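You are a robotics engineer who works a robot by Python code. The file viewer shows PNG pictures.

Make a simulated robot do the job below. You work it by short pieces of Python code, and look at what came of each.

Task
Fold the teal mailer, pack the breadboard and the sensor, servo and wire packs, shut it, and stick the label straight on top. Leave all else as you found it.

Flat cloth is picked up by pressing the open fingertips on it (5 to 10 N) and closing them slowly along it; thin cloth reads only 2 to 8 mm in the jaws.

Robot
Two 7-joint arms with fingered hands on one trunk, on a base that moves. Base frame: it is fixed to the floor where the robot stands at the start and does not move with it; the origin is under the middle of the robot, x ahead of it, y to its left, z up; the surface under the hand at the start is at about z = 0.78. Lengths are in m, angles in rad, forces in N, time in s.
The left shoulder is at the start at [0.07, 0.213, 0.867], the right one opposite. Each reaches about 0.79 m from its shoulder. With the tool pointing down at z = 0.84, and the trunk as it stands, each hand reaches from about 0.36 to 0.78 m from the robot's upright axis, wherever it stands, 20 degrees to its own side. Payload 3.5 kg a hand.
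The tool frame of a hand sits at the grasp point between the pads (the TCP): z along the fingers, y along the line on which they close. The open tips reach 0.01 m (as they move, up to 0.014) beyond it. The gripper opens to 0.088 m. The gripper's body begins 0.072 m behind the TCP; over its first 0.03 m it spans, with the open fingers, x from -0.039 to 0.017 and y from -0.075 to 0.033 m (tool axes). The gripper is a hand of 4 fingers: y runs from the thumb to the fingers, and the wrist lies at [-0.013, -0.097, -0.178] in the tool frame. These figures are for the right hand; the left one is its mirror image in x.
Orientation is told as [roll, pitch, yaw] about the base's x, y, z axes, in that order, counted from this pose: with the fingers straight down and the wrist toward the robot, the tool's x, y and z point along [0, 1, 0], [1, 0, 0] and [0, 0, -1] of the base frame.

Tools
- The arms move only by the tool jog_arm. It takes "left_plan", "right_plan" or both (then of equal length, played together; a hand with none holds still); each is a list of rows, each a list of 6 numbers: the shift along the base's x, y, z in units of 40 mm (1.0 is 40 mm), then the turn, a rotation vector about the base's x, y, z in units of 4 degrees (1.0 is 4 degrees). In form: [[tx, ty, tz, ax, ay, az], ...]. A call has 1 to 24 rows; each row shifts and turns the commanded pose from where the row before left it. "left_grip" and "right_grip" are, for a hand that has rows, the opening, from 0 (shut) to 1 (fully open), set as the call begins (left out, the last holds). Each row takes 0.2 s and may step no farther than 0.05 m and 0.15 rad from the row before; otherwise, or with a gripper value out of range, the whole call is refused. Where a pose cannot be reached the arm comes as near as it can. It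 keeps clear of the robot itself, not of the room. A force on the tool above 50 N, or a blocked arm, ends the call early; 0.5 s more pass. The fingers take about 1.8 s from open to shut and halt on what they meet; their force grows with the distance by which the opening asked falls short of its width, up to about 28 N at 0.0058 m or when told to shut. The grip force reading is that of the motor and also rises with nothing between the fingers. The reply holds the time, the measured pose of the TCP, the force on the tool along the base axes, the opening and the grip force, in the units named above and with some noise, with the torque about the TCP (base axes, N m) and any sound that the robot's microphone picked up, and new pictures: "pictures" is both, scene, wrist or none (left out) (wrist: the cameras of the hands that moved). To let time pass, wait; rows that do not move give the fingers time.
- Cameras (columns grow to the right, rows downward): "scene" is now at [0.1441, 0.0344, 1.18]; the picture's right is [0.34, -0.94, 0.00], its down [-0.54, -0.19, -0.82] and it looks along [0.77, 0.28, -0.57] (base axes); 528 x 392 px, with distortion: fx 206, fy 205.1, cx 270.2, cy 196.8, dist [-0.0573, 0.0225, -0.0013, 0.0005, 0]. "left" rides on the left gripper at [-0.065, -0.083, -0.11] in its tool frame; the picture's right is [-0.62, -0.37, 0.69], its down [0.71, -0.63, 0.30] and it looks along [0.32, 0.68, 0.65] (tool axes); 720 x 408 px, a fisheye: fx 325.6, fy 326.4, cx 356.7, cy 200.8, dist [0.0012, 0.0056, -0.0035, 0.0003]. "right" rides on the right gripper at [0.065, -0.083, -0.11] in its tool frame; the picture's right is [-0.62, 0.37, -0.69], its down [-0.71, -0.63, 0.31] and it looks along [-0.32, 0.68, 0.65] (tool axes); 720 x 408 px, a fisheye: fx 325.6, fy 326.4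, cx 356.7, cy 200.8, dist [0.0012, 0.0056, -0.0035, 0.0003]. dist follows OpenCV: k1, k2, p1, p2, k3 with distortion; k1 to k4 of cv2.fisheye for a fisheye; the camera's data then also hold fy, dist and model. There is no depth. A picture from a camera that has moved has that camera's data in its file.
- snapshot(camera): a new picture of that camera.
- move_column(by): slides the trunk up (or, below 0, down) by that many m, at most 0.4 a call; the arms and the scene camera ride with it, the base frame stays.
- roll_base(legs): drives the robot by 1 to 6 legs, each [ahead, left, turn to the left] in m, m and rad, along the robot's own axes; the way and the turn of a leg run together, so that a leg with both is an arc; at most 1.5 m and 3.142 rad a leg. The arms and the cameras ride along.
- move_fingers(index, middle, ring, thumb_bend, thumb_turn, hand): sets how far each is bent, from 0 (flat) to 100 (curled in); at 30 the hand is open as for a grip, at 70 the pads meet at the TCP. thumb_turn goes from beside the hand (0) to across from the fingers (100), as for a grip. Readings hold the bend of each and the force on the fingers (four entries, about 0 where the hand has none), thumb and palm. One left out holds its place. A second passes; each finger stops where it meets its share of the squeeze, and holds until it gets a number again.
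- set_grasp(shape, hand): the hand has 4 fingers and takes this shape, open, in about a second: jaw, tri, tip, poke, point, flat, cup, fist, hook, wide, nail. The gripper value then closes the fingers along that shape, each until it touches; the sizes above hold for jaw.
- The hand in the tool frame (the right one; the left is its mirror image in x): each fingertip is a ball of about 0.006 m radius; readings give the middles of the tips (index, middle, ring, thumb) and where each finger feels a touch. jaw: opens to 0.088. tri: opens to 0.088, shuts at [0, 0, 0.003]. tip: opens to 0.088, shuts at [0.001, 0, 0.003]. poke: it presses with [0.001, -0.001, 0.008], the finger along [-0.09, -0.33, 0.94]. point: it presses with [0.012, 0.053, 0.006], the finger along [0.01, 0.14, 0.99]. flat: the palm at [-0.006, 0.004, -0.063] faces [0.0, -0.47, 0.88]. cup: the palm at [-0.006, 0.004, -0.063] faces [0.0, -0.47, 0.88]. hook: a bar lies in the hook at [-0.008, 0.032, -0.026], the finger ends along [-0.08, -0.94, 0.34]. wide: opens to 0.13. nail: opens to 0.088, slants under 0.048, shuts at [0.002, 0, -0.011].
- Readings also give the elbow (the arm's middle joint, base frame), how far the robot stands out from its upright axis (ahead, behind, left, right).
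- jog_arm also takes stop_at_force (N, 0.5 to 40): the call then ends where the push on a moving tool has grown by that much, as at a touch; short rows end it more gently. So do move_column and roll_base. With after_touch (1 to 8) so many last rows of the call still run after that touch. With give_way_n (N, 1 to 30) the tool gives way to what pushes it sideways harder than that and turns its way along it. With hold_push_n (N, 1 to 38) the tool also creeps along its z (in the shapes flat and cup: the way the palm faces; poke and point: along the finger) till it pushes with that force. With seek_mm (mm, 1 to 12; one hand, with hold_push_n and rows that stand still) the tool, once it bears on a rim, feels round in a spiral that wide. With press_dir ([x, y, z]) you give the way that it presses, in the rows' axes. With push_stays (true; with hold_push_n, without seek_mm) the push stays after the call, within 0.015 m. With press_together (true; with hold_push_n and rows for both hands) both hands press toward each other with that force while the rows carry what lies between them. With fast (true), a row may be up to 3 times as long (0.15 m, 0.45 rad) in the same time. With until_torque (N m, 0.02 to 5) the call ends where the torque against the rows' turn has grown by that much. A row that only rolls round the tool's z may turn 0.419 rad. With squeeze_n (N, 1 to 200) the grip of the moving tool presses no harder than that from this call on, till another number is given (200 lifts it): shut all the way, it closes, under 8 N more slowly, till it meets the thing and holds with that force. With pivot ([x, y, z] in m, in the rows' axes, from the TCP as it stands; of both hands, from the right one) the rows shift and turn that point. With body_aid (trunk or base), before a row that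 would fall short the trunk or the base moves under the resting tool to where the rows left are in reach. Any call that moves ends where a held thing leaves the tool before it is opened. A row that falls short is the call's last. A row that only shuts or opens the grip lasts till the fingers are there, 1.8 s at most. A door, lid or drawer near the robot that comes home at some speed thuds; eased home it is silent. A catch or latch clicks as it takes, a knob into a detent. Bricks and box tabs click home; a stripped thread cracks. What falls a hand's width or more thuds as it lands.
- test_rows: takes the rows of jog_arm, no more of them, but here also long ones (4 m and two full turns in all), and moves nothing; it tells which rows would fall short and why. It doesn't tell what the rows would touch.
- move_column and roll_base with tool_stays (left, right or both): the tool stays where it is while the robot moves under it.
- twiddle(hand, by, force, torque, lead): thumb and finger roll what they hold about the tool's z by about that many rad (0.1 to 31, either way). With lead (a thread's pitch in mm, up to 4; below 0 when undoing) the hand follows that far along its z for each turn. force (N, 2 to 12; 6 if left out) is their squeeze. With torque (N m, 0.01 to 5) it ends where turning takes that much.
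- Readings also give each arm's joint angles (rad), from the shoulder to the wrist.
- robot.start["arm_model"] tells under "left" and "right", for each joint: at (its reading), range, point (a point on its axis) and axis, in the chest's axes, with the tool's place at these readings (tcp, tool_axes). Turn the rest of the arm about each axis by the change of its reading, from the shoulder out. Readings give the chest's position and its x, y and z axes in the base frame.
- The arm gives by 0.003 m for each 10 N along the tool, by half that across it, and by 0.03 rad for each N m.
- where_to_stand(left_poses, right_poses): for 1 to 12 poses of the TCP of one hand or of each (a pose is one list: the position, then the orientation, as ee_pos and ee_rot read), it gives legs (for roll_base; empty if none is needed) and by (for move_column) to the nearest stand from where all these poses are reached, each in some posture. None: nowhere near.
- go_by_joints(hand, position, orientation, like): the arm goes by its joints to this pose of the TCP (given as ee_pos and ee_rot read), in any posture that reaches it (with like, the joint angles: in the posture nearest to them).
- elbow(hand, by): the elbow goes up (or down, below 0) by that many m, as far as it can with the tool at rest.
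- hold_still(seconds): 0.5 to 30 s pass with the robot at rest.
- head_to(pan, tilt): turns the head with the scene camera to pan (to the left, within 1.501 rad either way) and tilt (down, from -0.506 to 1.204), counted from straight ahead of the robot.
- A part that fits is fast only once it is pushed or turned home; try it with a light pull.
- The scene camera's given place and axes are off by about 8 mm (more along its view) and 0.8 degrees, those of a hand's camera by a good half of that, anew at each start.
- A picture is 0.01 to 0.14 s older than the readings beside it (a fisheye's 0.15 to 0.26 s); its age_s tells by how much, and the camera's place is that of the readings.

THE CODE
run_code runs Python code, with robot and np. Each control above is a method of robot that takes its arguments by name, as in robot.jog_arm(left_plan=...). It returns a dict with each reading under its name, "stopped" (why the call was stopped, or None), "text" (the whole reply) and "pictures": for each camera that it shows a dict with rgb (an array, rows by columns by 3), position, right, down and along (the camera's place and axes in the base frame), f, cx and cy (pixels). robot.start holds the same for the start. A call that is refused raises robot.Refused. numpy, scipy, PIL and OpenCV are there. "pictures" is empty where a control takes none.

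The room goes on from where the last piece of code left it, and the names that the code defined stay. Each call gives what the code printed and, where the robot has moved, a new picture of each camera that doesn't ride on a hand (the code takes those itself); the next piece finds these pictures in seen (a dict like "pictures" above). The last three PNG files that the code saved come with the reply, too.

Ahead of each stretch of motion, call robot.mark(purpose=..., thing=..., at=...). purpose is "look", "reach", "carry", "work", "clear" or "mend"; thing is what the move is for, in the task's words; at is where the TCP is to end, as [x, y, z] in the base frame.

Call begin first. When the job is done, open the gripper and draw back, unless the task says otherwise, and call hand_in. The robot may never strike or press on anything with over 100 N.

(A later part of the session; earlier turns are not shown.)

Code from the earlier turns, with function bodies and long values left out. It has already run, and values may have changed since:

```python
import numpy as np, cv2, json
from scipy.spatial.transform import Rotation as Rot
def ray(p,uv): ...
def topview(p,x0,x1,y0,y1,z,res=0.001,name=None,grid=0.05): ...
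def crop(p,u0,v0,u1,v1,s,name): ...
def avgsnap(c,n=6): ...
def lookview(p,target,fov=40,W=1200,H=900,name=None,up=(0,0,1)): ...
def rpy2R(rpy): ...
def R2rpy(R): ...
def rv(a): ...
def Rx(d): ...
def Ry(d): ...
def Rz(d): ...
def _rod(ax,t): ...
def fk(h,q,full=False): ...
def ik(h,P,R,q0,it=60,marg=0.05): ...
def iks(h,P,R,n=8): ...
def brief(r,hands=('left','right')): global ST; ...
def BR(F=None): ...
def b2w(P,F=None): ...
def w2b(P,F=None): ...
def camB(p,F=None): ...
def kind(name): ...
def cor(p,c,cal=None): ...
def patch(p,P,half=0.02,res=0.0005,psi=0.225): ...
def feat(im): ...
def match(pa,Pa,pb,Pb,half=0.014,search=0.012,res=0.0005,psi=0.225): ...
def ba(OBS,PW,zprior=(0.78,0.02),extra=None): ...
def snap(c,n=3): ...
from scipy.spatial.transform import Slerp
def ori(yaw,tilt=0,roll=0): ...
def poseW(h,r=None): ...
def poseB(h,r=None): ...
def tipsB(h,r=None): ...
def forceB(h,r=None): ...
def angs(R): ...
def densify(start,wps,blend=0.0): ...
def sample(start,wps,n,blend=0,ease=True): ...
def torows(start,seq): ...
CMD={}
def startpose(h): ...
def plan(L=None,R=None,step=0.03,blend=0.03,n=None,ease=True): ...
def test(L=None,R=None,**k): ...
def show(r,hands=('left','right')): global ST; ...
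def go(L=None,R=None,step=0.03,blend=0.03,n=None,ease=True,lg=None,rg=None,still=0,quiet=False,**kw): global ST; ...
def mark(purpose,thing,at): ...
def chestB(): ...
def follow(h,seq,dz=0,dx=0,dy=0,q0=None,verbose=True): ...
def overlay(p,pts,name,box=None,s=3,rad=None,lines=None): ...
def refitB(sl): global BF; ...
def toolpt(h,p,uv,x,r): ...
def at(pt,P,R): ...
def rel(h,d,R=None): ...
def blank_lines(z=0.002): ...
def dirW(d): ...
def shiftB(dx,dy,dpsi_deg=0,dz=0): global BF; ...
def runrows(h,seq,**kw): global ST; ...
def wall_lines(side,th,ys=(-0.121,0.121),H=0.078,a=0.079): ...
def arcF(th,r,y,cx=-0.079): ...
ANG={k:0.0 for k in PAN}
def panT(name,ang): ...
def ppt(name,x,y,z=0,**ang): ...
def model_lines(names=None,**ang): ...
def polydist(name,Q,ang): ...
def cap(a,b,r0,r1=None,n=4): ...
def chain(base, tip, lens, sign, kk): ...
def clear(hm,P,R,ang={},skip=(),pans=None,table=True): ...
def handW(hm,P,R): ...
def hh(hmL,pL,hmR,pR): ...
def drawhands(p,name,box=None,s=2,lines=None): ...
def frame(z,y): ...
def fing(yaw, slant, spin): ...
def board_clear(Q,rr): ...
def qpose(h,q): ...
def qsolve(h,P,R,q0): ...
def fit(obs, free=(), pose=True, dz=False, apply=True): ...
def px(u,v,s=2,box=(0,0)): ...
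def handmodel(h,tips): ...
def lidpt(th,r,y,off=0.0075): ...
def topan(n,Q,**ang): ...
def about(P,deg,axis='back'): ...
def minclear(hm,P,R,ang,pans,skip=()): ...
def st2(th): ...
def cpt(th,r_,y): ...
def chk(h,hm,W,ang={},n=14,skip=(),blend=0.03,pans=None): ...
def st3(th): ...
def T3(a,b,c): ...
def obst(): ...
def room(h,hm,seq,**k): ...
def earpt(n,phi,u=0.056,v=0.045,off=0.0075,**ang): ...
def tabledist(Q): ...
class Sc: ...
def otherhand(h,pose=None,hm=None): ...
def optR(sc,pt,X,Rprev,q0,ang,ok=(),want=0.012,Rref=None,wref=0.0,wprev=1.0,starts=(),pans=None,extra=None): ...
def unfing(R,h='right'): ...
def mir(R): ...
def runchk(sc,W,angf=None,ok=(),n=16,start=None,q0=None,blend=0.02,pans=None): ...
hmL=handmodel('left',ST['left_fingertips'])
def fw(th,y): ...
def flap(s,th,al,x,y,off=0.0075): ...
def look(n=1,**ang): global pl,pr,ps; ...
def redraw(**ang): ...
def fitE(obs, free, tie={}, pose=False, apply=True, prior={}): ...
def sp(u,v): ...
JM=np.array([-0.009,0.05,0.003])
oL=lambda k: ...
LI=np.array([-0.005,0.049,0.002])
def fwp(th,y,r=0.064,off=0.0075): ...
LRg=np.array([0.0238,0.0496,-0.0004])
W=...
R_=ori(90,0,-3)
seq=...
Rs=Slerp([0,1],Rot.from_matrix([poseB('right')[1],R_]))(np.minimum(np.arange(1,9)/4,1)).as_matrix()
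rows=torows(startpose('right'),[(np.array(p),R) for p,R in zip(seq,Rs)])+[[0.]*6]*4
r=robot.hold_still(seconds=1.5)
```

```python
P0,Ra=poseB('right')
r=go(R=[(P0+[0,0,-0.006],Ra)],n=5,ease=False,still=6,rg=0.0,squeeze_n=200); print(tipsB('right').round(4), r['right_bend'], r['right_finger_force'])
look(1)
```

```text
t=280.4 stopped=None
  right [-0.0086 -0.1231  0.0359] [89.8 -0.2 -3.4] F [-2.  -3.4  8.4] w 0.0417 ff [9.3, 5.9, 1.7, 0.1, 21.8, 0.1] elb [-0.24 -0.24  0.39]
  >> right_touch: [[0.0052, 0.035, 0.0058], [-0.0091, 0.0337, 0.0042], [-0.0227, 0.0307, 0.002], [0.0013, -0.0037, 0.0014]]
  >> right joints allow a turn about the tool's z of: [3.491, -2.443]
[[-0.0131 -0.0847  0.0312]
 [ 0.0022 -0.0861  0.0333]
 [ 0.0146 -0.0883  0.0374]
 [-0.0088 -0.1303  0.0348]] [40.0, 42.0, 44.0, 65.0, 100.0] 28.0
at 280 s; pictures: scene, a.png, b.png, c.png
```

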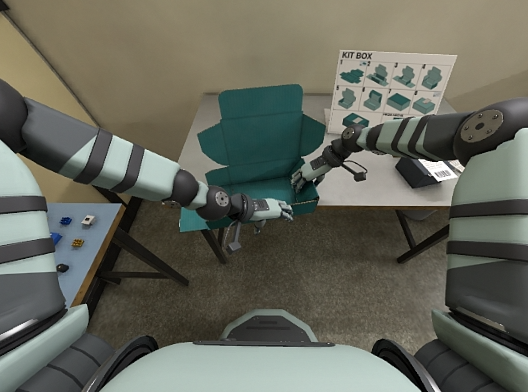

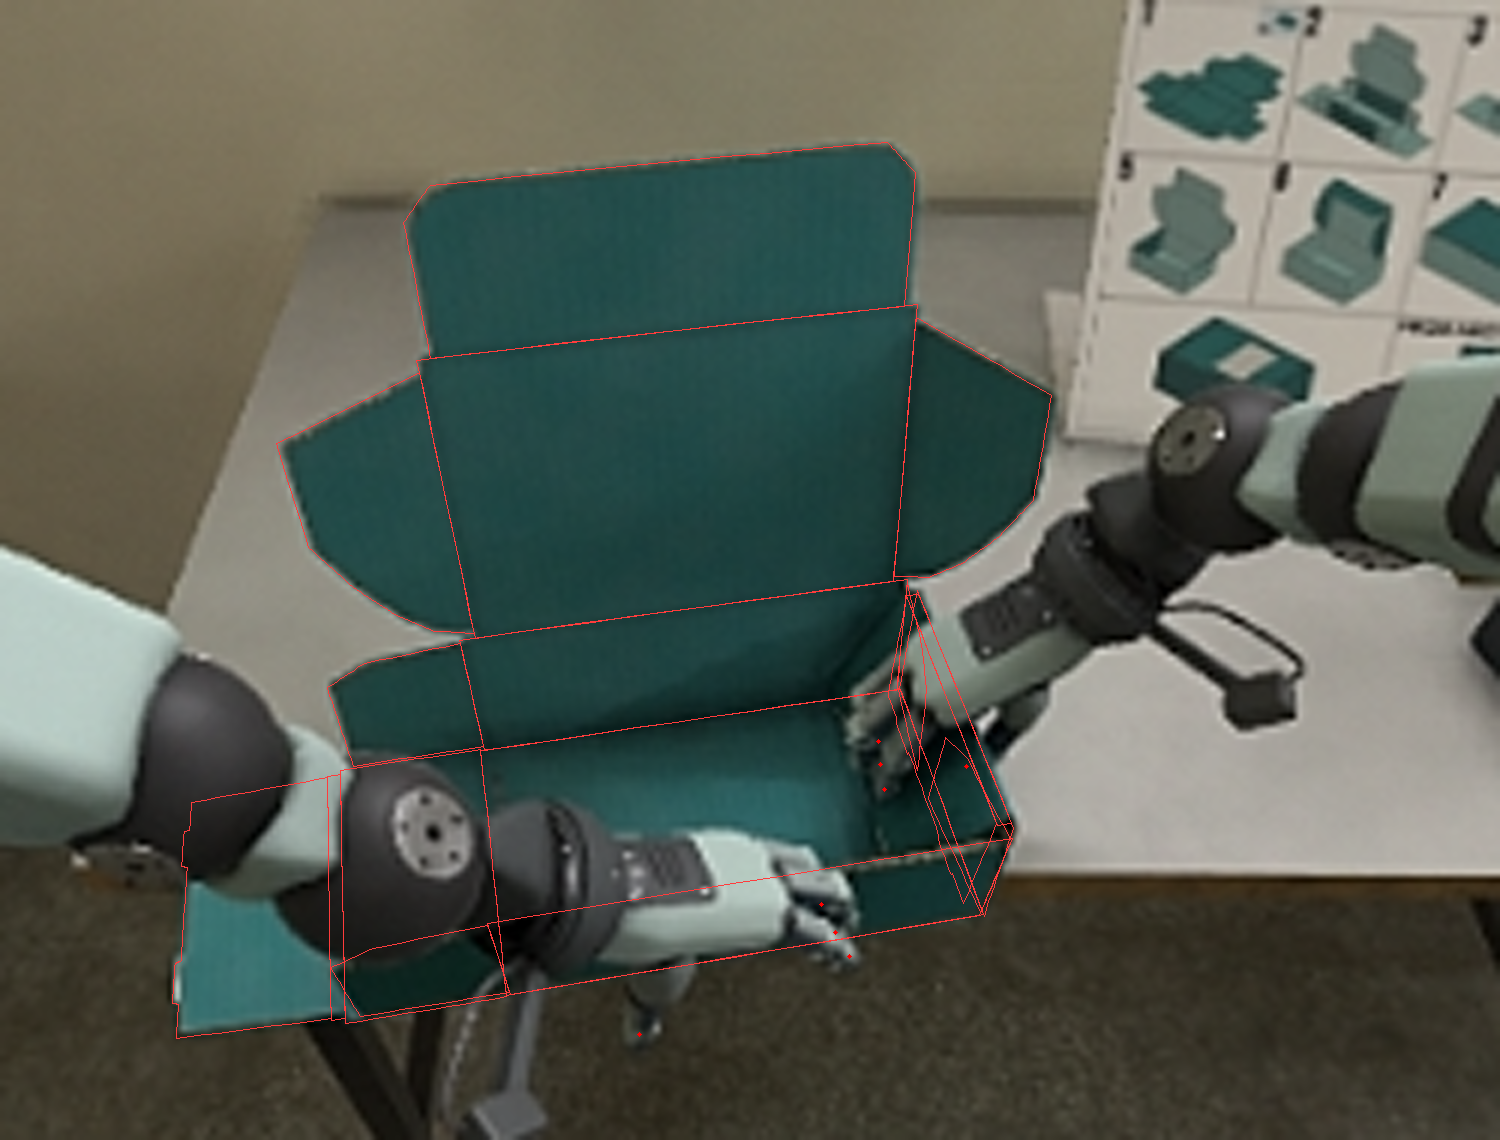

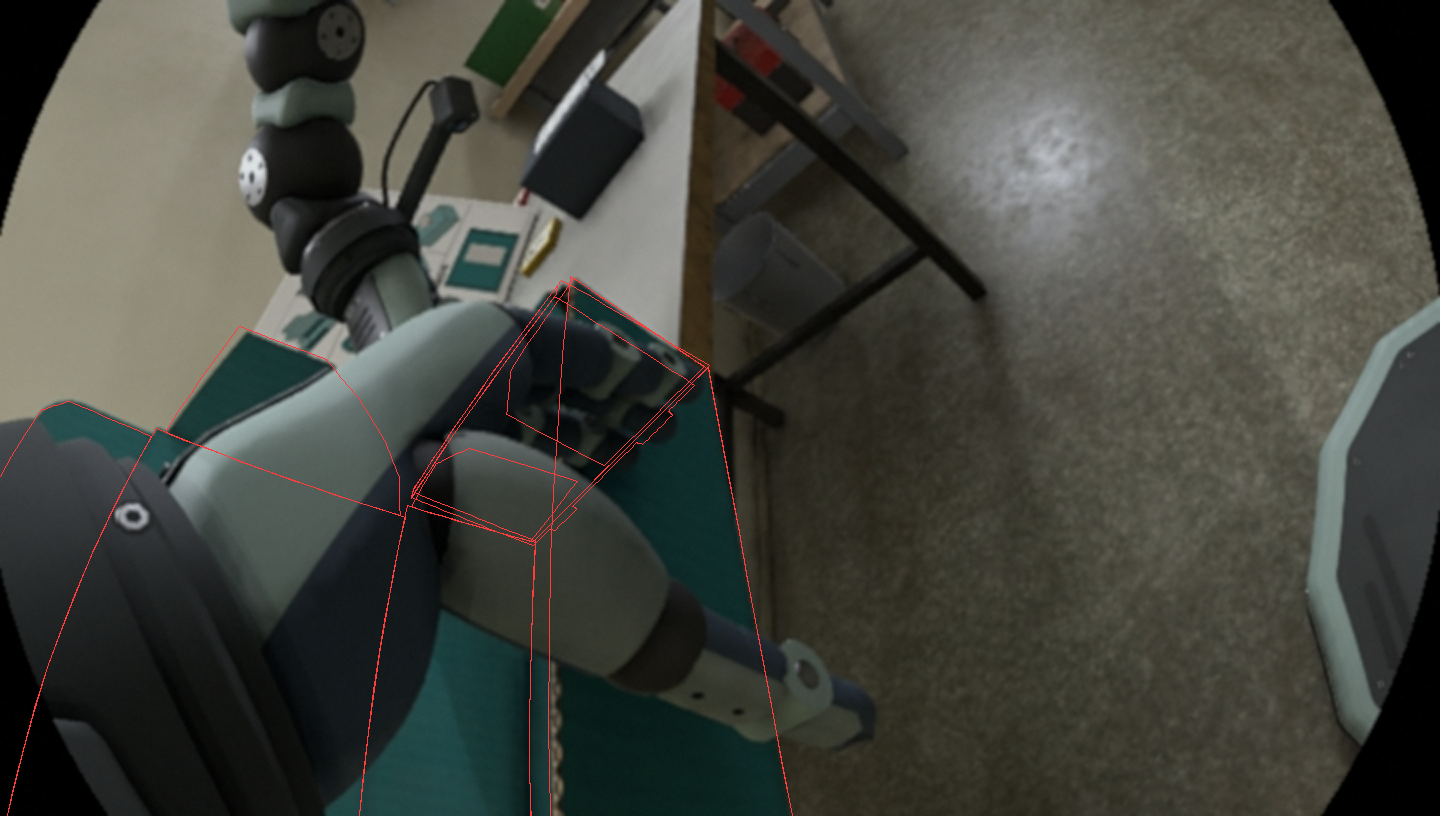

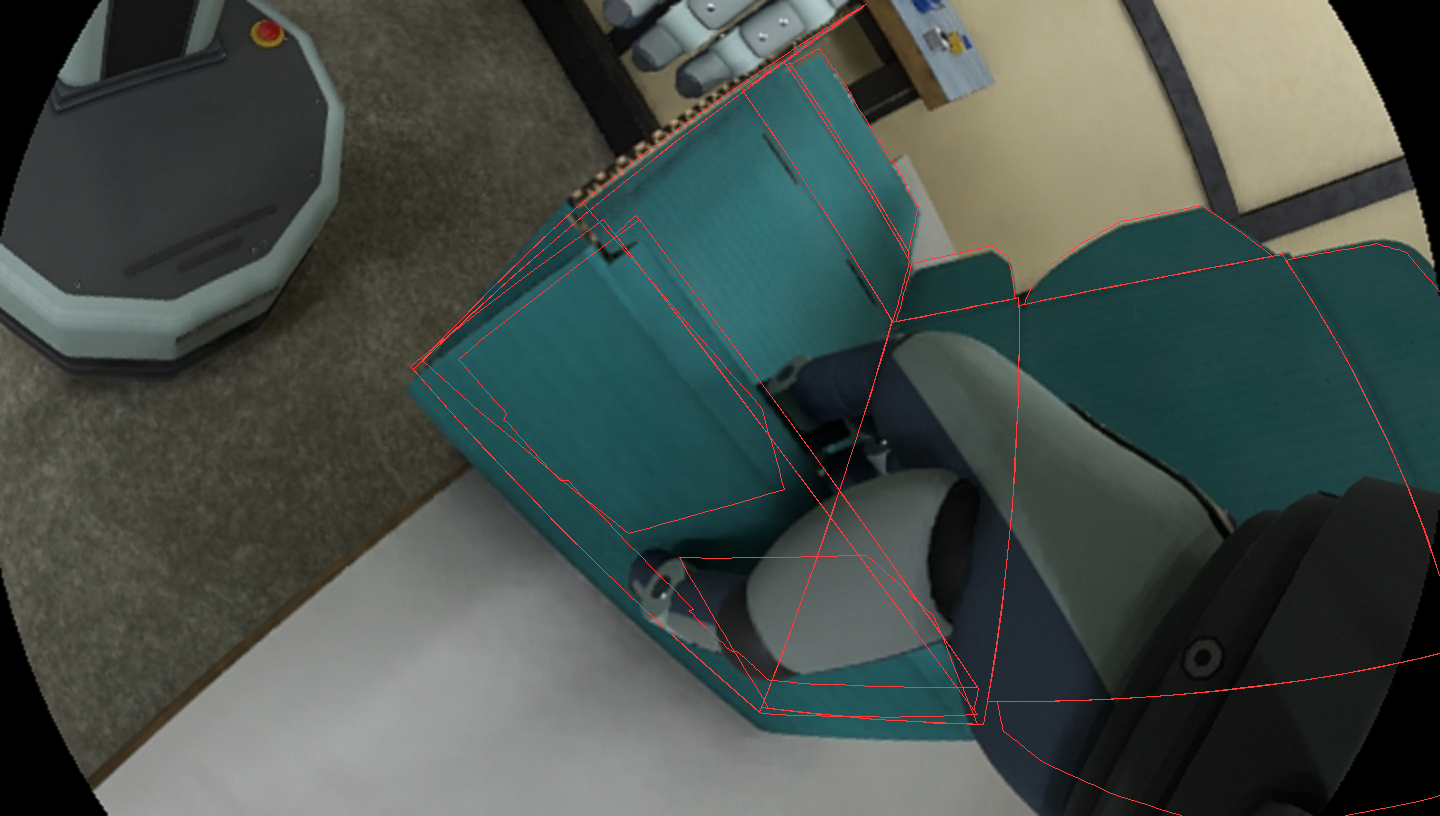

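```python
P0,Ra=poseB('right')
r=go(R=[(P0+[0,0.001,0.001],Ra)],n=1,still=2,rg=0.0,squeeze_n=9); print(tipsB('right').round(4), r['right_bend'], r['right_finger_force'])
ps=snap('scene',6); pr=snap('right',6); pl=snap('left',4)
def gam(p,g=0.55):
    q=dict(p); q['rgb']=(255*(p['rgb']/255.)**g).astype(np.uint8); return q
overlay(gam(pr),[],'a.png',box=(260,70,360,170),s=11)
overlay(gam(ps),[],'b.png',box=(275,145,335,220),s=14)
overlay(gam(pl),[],'c.png',box=(240,115,320,195),s=12)
```

```text
t=281.5 stopped=None
  right [-0.0081 -0.1221  0.0368] [89.8 -0.1 -3.4] F [0.1 1.5 2.2] w 0.0423 ff [2.3, 2.8, 0.8, 0.0, 5.0, 0.1] elb [-0.24 -0.25  0.39]
  >> right_touch: [[0.0043, 0.0351, 0.0065], [-0.0092, 0.0339, 0.0045], [-0.0231, 0.0306, 0.0022], [-0.0002, -0.005, 0.0008]]
  >> right joints allow a turn about the tool's z of: [3.491, -2.269]
[[-0.0131 -0.0841  0.0322]
 [ 0.0016 -0.0854  0.0349]
 [ 0.0152 -0.0873  0.0383]
 [-0.0078 -0.1313  0.036 ]] [40.0, 42.0, 44.0, 66.0, 100.0] 9.3
at 281 s; pictures: scene, a.png, b.png, c.png
```

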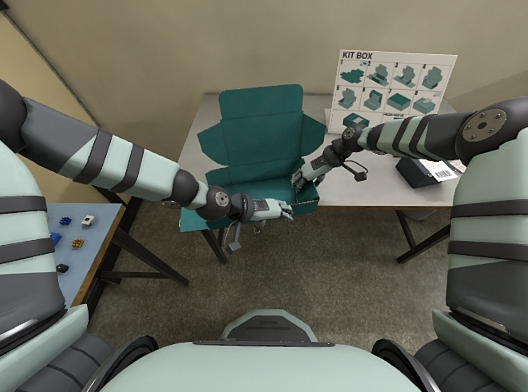

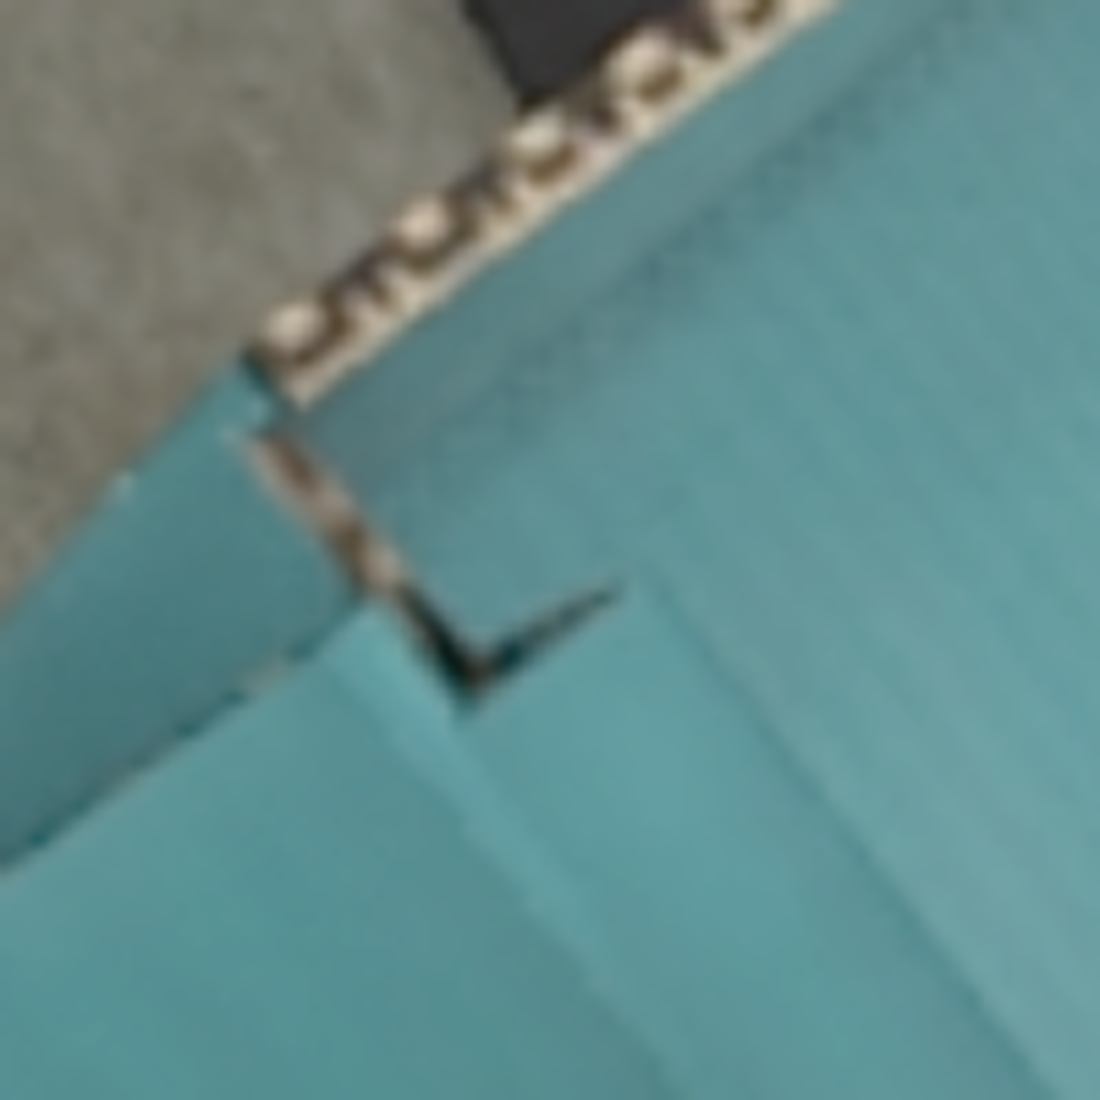

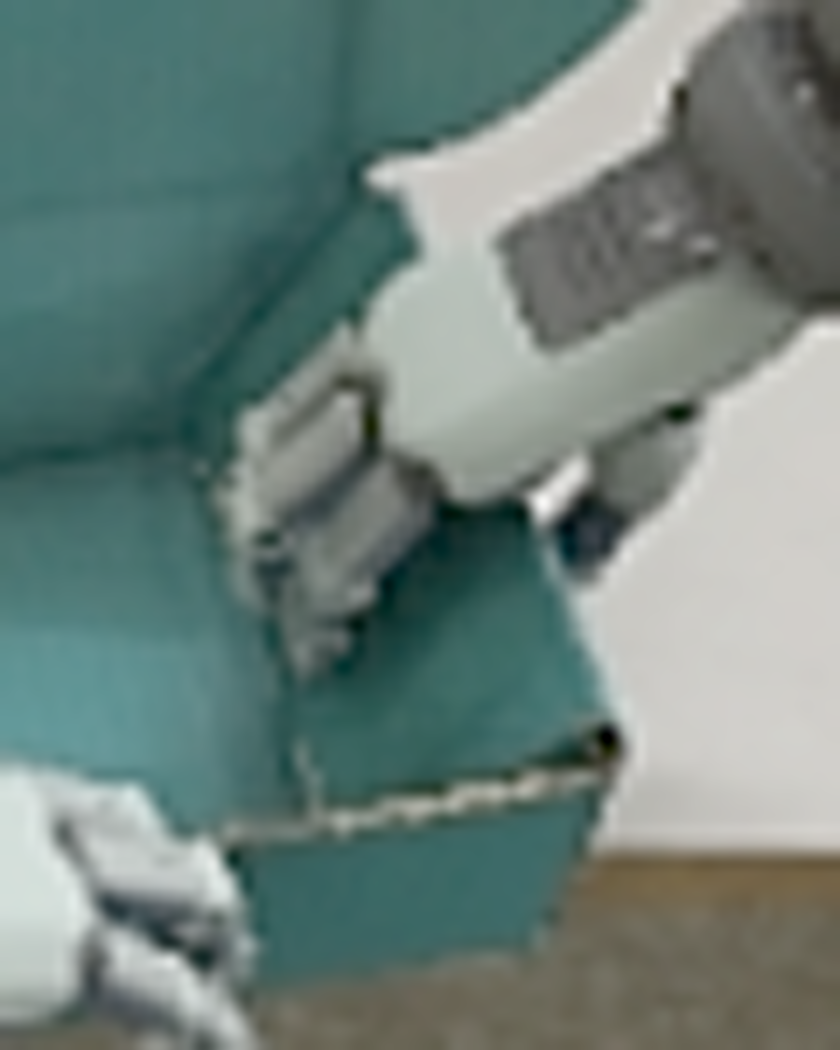

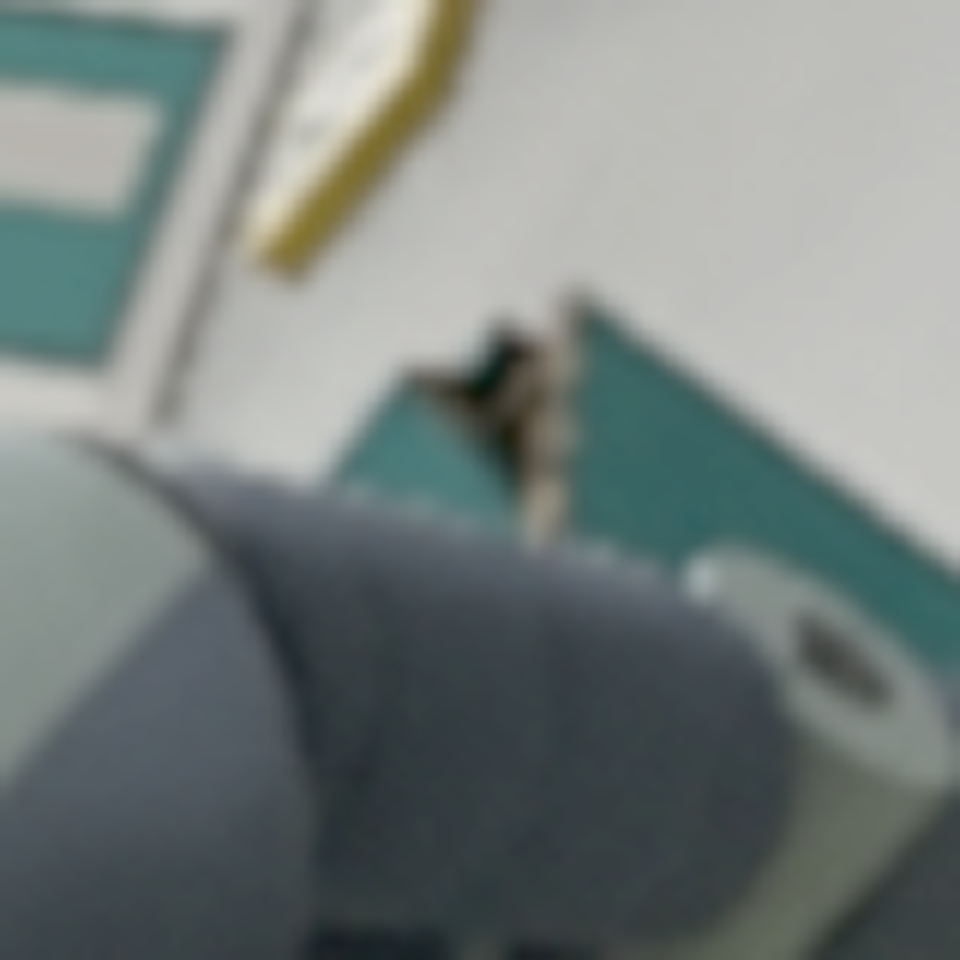

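```python
def onplane(p,uv,P0,n):
    c=camB(p); d=ray(c,uv); t=((np.array(P0)-c['position'])@n)/(d@n); return c['position']+t*d
cp=lambda u,v:px(u,v,11,(260,70))
ex=np.array([1.,0,0])
for nm,uv,x in (('outer top corner',cp(370,600),-0.080),('outer crease',cp(322,655),-0.080),('c2 end',cp(470,712),-0.077),('c3 end',cp(640,575),-0.077),('front top',cp(245,355),-0.0865)):
    print(nm,onplane(pr,uv,[x,0,0],ex).round(4), onplane(pr,uv,[x+0.002,0,0],ex).round(4))
lp=lambda u,v:px(u,v,12,(240,115))
for nm,uv,x in (('c3',lp(405,372),-0.077),('c2',lp(503,318),-0.080),('inner edge',lp(525,505),-0.076),('front top',lp(578,285),-0.086)):
    print(nm,onplane(pl,uv,[x,0,0],ex).round(4))
for nm,uv,x in (('inner back low',px(195,410,14,(275,145)),0.073),('inner back top',px(365,190,14,(275,145)),0.076),('tab',px(310,770,14,(275,145)),-0.042)):
    print(nm,onplane(ps,uv,[x,0,0],ex).round(4))
print(camB(pr)['position'],camB(pl)['position'])
```

```text
outer top corner [[-0.08   -0.1331  0.0832]] [[-0.078  -0.1136  0.0649]]
outer crease [[-0.08   -0.1375  0.0849]] [[-0.078  -0.1193  0.0671]]
c2 end [[-0.077 -0.139  0.089]] [[-0.075  -0.1265  0.0774]]
c3 end [[-0.077  -0.135   0.0924]] [[-0.075  -0.1217  0.0815]]
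front top [[-0.0865 -1.2125  1.0661]] [[-0.0845 -4.858   4.3798]]
c3 [[-0.077  -0.1132  0.0836]]
c2 [[-0.08   -0.1206  0.0783]]
inner edge [[-0.076  -0.1076  0.0731]]
front top [[-0.086  -0.1188  0.0761]]
inner back low [[ 0.073  -0.0791  0.0189]]
inner back top [[ 0.076  -0.1147  0.0834]]
tab [[-0.042  -0.0755  0.0288]]
[-0.0871 -0.2019  0.1476] [-0.2057  0.1043  0.1438]
at 281 s; pictures: none, as the robot has not moved
```

```python
ANG.update(outR=90,brR=54,inR=98,fearR=91,bearR=91,front=86,back=81)
PR,RR=poseB('right'); piv=np.array([PR[0],PR[1],0]); dg=-8
T=lambda w:(piv+Rz(dg)@(w[0]-piv),Rz(dg)@w[1])
Rw=ori(-36,-14,-56)
WL=[at(LRg,[-0.105,-0.02,0.105],ori(-79,9,-2)),at(LI,[-0.05,0.11,0.145],ori(-68,3,-18)),T(at(LI,[0.06,0.20,0.17],ori(-48,-6,-42))),T(at(LI,ppt('wingL',0.255,0.208,-0.018),Rw))]
scL=Sc('left',hmL,otherhand('right')); runchk(scL,WL[:2],{},n=10)
WR=[(PR+[0,0,-0.0005],Rz(dg-0.5)@RR)]
test(L=WL,R=WR)
```

```text
left worst (-0.2, 'front', 'ringtip') | clr [-0.2, 9.9, 24.6, 26.7, 31.0, 37.6, 44.4, 50.3, 58.5, 66.5] | jm 0.21 err 0.0
17 rows: every row is in reach
left fingertips at the last pose, as now bent (base frame): [[0.512, 0.837, 0.955], [0.512, 0.845, 0.943], [0.513, 0.855, 0.934], [0.421, 0.873, 0.976]]
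right fingertips at the last pose, as now bent (base frame): [[0.469, 0.52, 0.816], [0.483, 0.523, 0.818], [0.497, 0.525, 0.821], [0.486, 0.476, 0.819]]
at 281 s; pictures: scene
```

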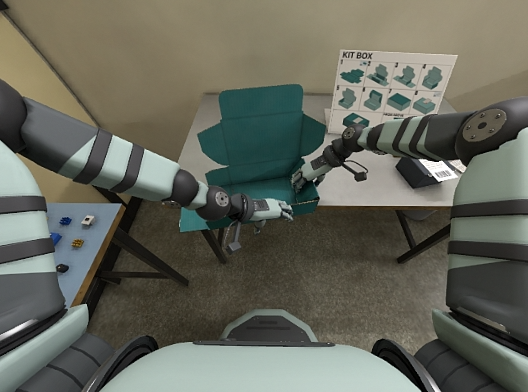

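```python
WL=[at(LRg,[-0.106,-0.027,0.068],ori(-80,10,0)),at(LRg,[-0.106,-0.012,0.108],ori(-78,9,-3))]+WL[1:]
mark('mend','teal mailer (square it, and reach behind the lid to raise the back wall)',WL[-1][0])
r=go(L=WL,R=WR,step=0.028,blend=0.02,rg=0.0,squeeze_n=14)
sh=piv-Rz(dg)@piv; shiftB(sh[0],sh[1],dg)
print(tipsB('right').round(4), r['right_bend'], r['right_finger_force'])
look(2,front=82)
```

```text
t=286.4 stopped=None
  left [0.1281 0.2228 0.1819] [-43.7 -14.  -55.6] F [ 0.5  0.1 -0.2] w 0.086 ff [0.1, 0.0, 0.1, 0.1, 0.0, 0.0] elb [-0.12  0.39  0.32]
  right [-0.0097 -0.1227  0.036 ] [81.5 -0.1 -3.6] F [-0.6 -0.5  1.5] w 0.0376 ff [3.3, 3.6, 1.2, 0.1, 8.4, 0.0] elb [-0.25 -0.25  0.4 ]
  >> right_touch: [[0.0047, 0.0335, 0.0061], [-0.0091, 0.0321, 0.0047], [-0.0226, 0.0295, 0.0019], [0.0009, -0.004, 0.0005]]
  >> left joints allow a turn about the tool's z of: [0.175, -1.047]
  >> right joints allow a turn about the tool's z of: [3.316, -2.443]
[[-0.0136 -0.0872  0.0314]
 [ 0.0001 -0.087   0.033 ]
 [ 0.0144 -0.0883  0.0373]
 [-0.0084 -0.1309  0.0349]] [42.0, 43.0, 45.0, 67.0, 100.0] 13.9
at 286 s; pictures: scene, a.png, b.png, c.png
```

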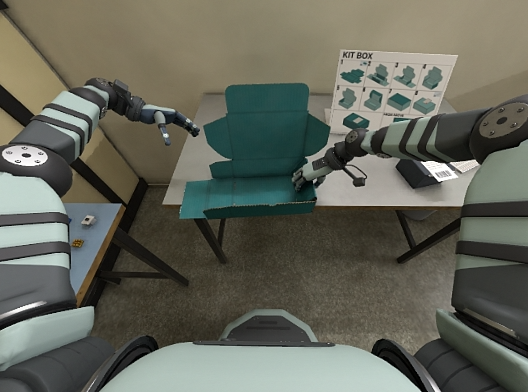

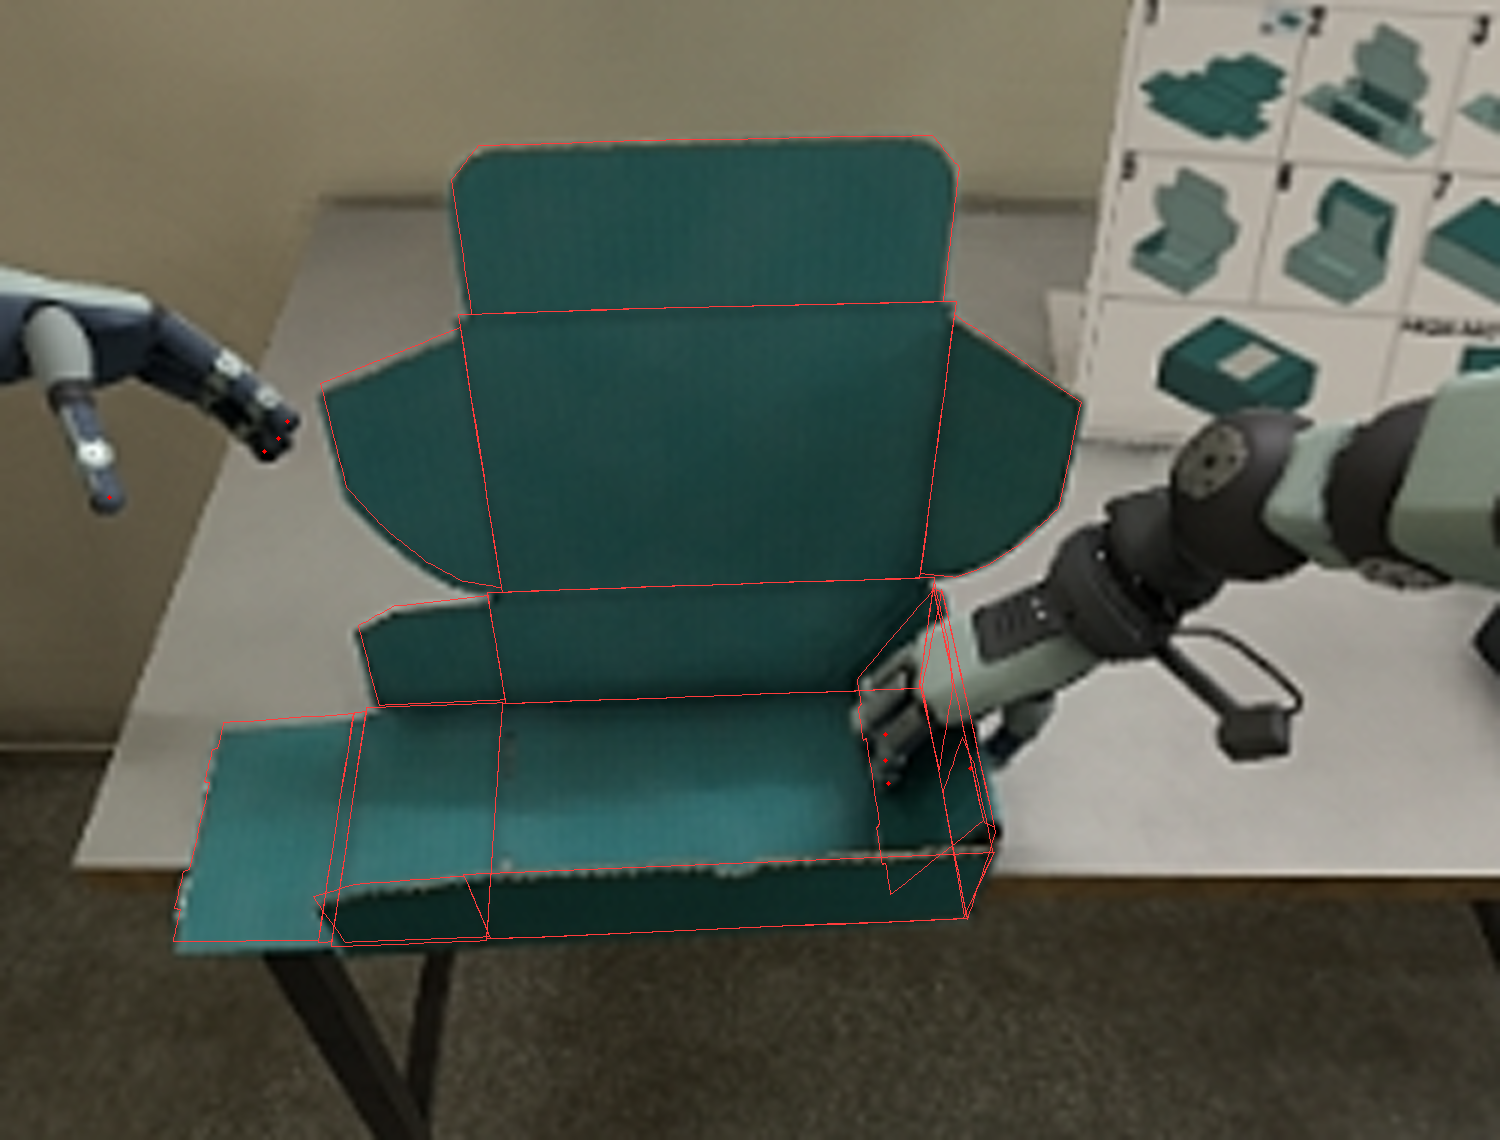

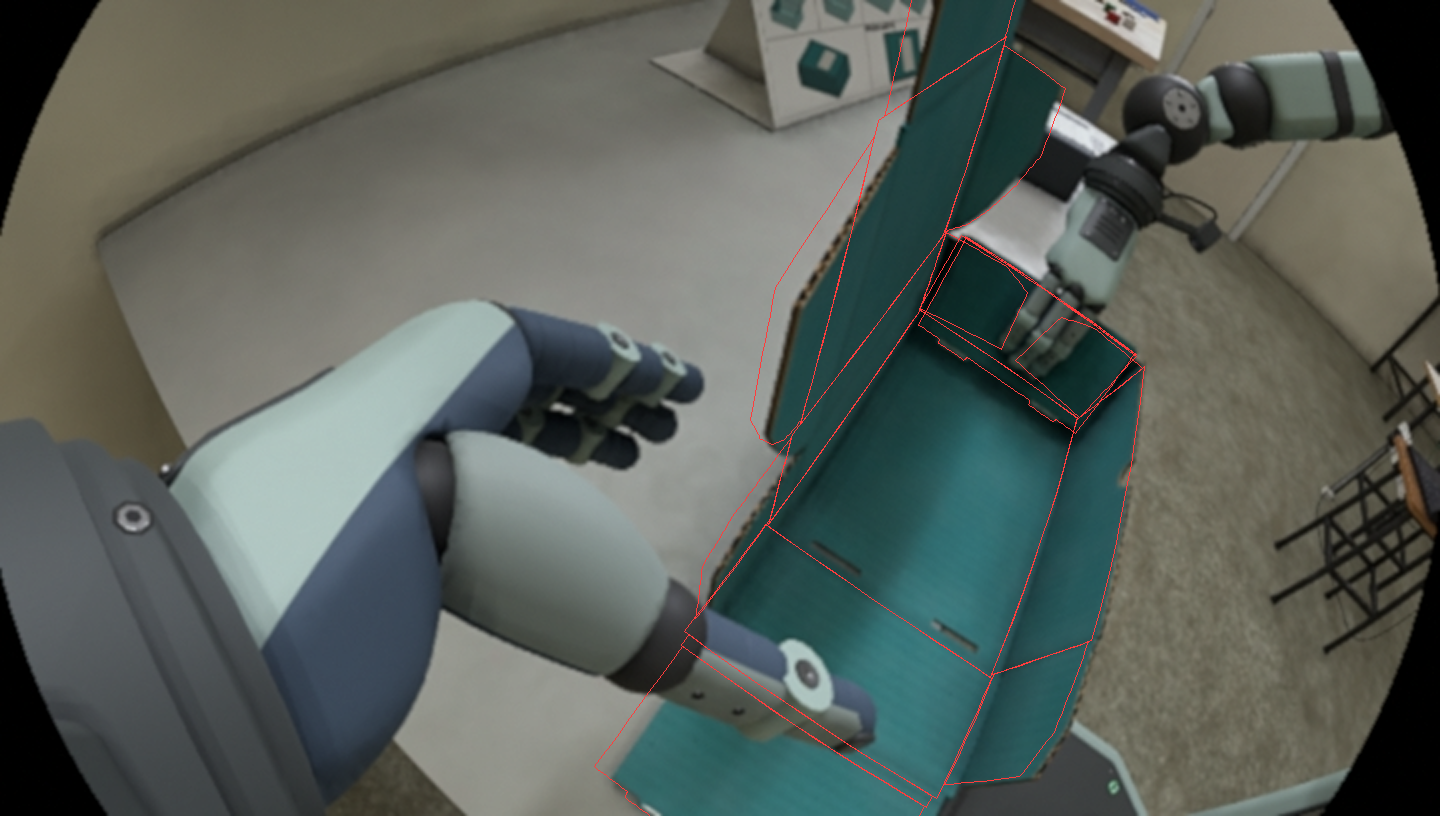

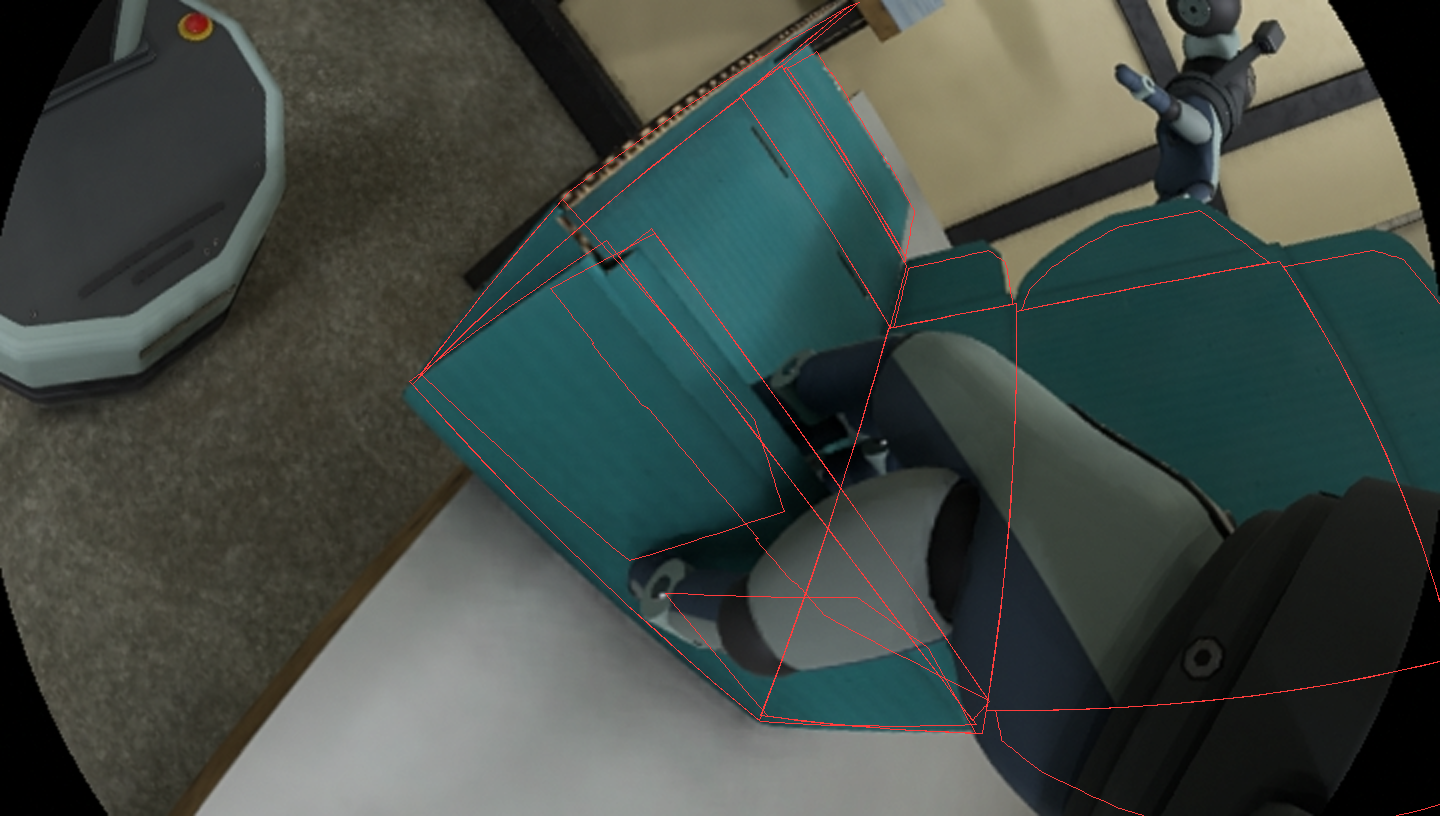

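```python
ANG.update(front=82)
obs=[(ps,'inL',(-0.073,0.284),sp(175,952)),(ps,'inL',(0.073,0.284),sp(221,728)),(ps,'wingL',(0.281,0.181),sp(320,394)),(ps,'wingR',(0.281,-0.181),sp(1082,402)),(ps,'lid',(0.31,0.113),sp(456,321)),(ps,'lid',(0.31,-0.113),sp(954,303)),(ps,'bearL',(0.139,0.194),sp(355,634)),(ps,'fearL',(-0.139,0.194),sp(314,906)),
 (pl,'inL',(0.073,0.284),px(612,778)),(pl,'lid',(0.31,0.113),px(903,127)),(pl,'wingL',(0.281,0.181),px(795,308)),(pl,'front',(-0.157,-0.121),px(1144,368)),(pl,'wingR',(0.281,-0.181),px(1065,88)),
 (pr,'inL',(-0.073,0.284),px(808,45)),(pr,'outR',(-0.08,-0.123,-0.0015),px(404,394)),(pr,'front',(-0.157,-0.121),px(562,203)),(pr,'wingL',(0.281,0.181),px(1192,198)),(pr,'lid',(0.31,0.113),px(1278,243))]
fitE(obs,['front','back','lid','wingR','wingL'],pose=True,prior={'lid':(0,1)})
b0=ANG['back']; Rw=poseB('left')[1]; print(angs(Rw),topan('wingL',tipsB('left')[0]))
W=[at(LI,ppt('wingL',0.255,0.160,-0.014),Rw)]+[at(LI,ppt('wingL',0.255,0.158,-0.007,back=b,lid=l),Ry(-(b-b0)*0.7)@Rw) for b,l in ((b0+2,1),(b0+5,1.5),(90,2.5))]
mark('mend','teal mailer (hold the back wall upright)',W[-1][0])
r=go(L=W,step=0.012,blend=0.006,still=4); show(r,['right']); print(tipsB('right').round(4))
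look(1,back=90)
```

```text
shift [-0.0018 -0.0008] turn 1.36 {'front': 81.7, 'back': 82.6, 'lid': 0.0, 'wingR': 36.7, 'wingL': 1.2} res [-0.1  0.5 -0.3  0.9 -1.  -0.1  0.1  0.1 -0.6  0.6 -0.1  0.2 -0.2  0.3  0.6  0.4 -2.4  0.5 -1.1  3.   0.7 -1.7 -0.2 -2.2 -0.1  0.1  0.6 -1.2 -0.8  0.3 -0.2
 -0.2  1.5 -0.3 -1.1  0.4 -0.  -0.   0.   0. ]
[-37.1 -14.  -55.6] [ 0.2558  0.203  -0.0233]
t=289.6 stopped=None
  left [0.0419 0.1893 0.1832] [-36.4  -9.8 -52.4] F [ 0.3 -0.8  0.2] w 0.0881 ff [0.7, 0.1, 0.0, 0.0, 0.0, 0.1] elb [-0.22  0.42  0.37]
  >> left_touch: [[-0.0071, 0.0475, 0.004], -, -, -]
  >> right_touch: [[0.0052, 0.0309, 0.0055], [-0.0103, 0.0313, 0.0043], [-0.0237, 0.0311, 0.0017], [-0.0002, -0.0045, 0.0022]]
  >> left joints allow a turn about the tool's z of: [0.698, -1.92]
t=289.6 stopped=None
  right [-0.0099 -0.1232  0.0372] [88.2  0.1 -3.7] F [-1.3 -0.3  0.7] w 0.0346 ff [2.8, 4.0, 2.0, 0.0, 9.6, 0.0] elb [-0.23 -0.27  0.4 ]
  >> left_touch: [[-0.0071, 0.0475, 0.004], -, -, -]
  >> right_touch: [[0.0052, 0.0309, 0.0055], [-0.0103, 0.0313, 0.0043], [-0.0237, 0.0311, 0.0017], [-0.0002, -0.0045, 0.0022]]
  >> left joints allow a turn about the tool's z of: [0.698, -1.92]
[[-0.0142 -0.0892  0.0327]
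 [ 0.0003 -0.089   0.035 ]
 [ 0.0148 -0.089   0.0386]
 [-0.0101 -0.1313  0.0352]]
at 290 s; pictures: scene, a.png, b.png, c.png
```

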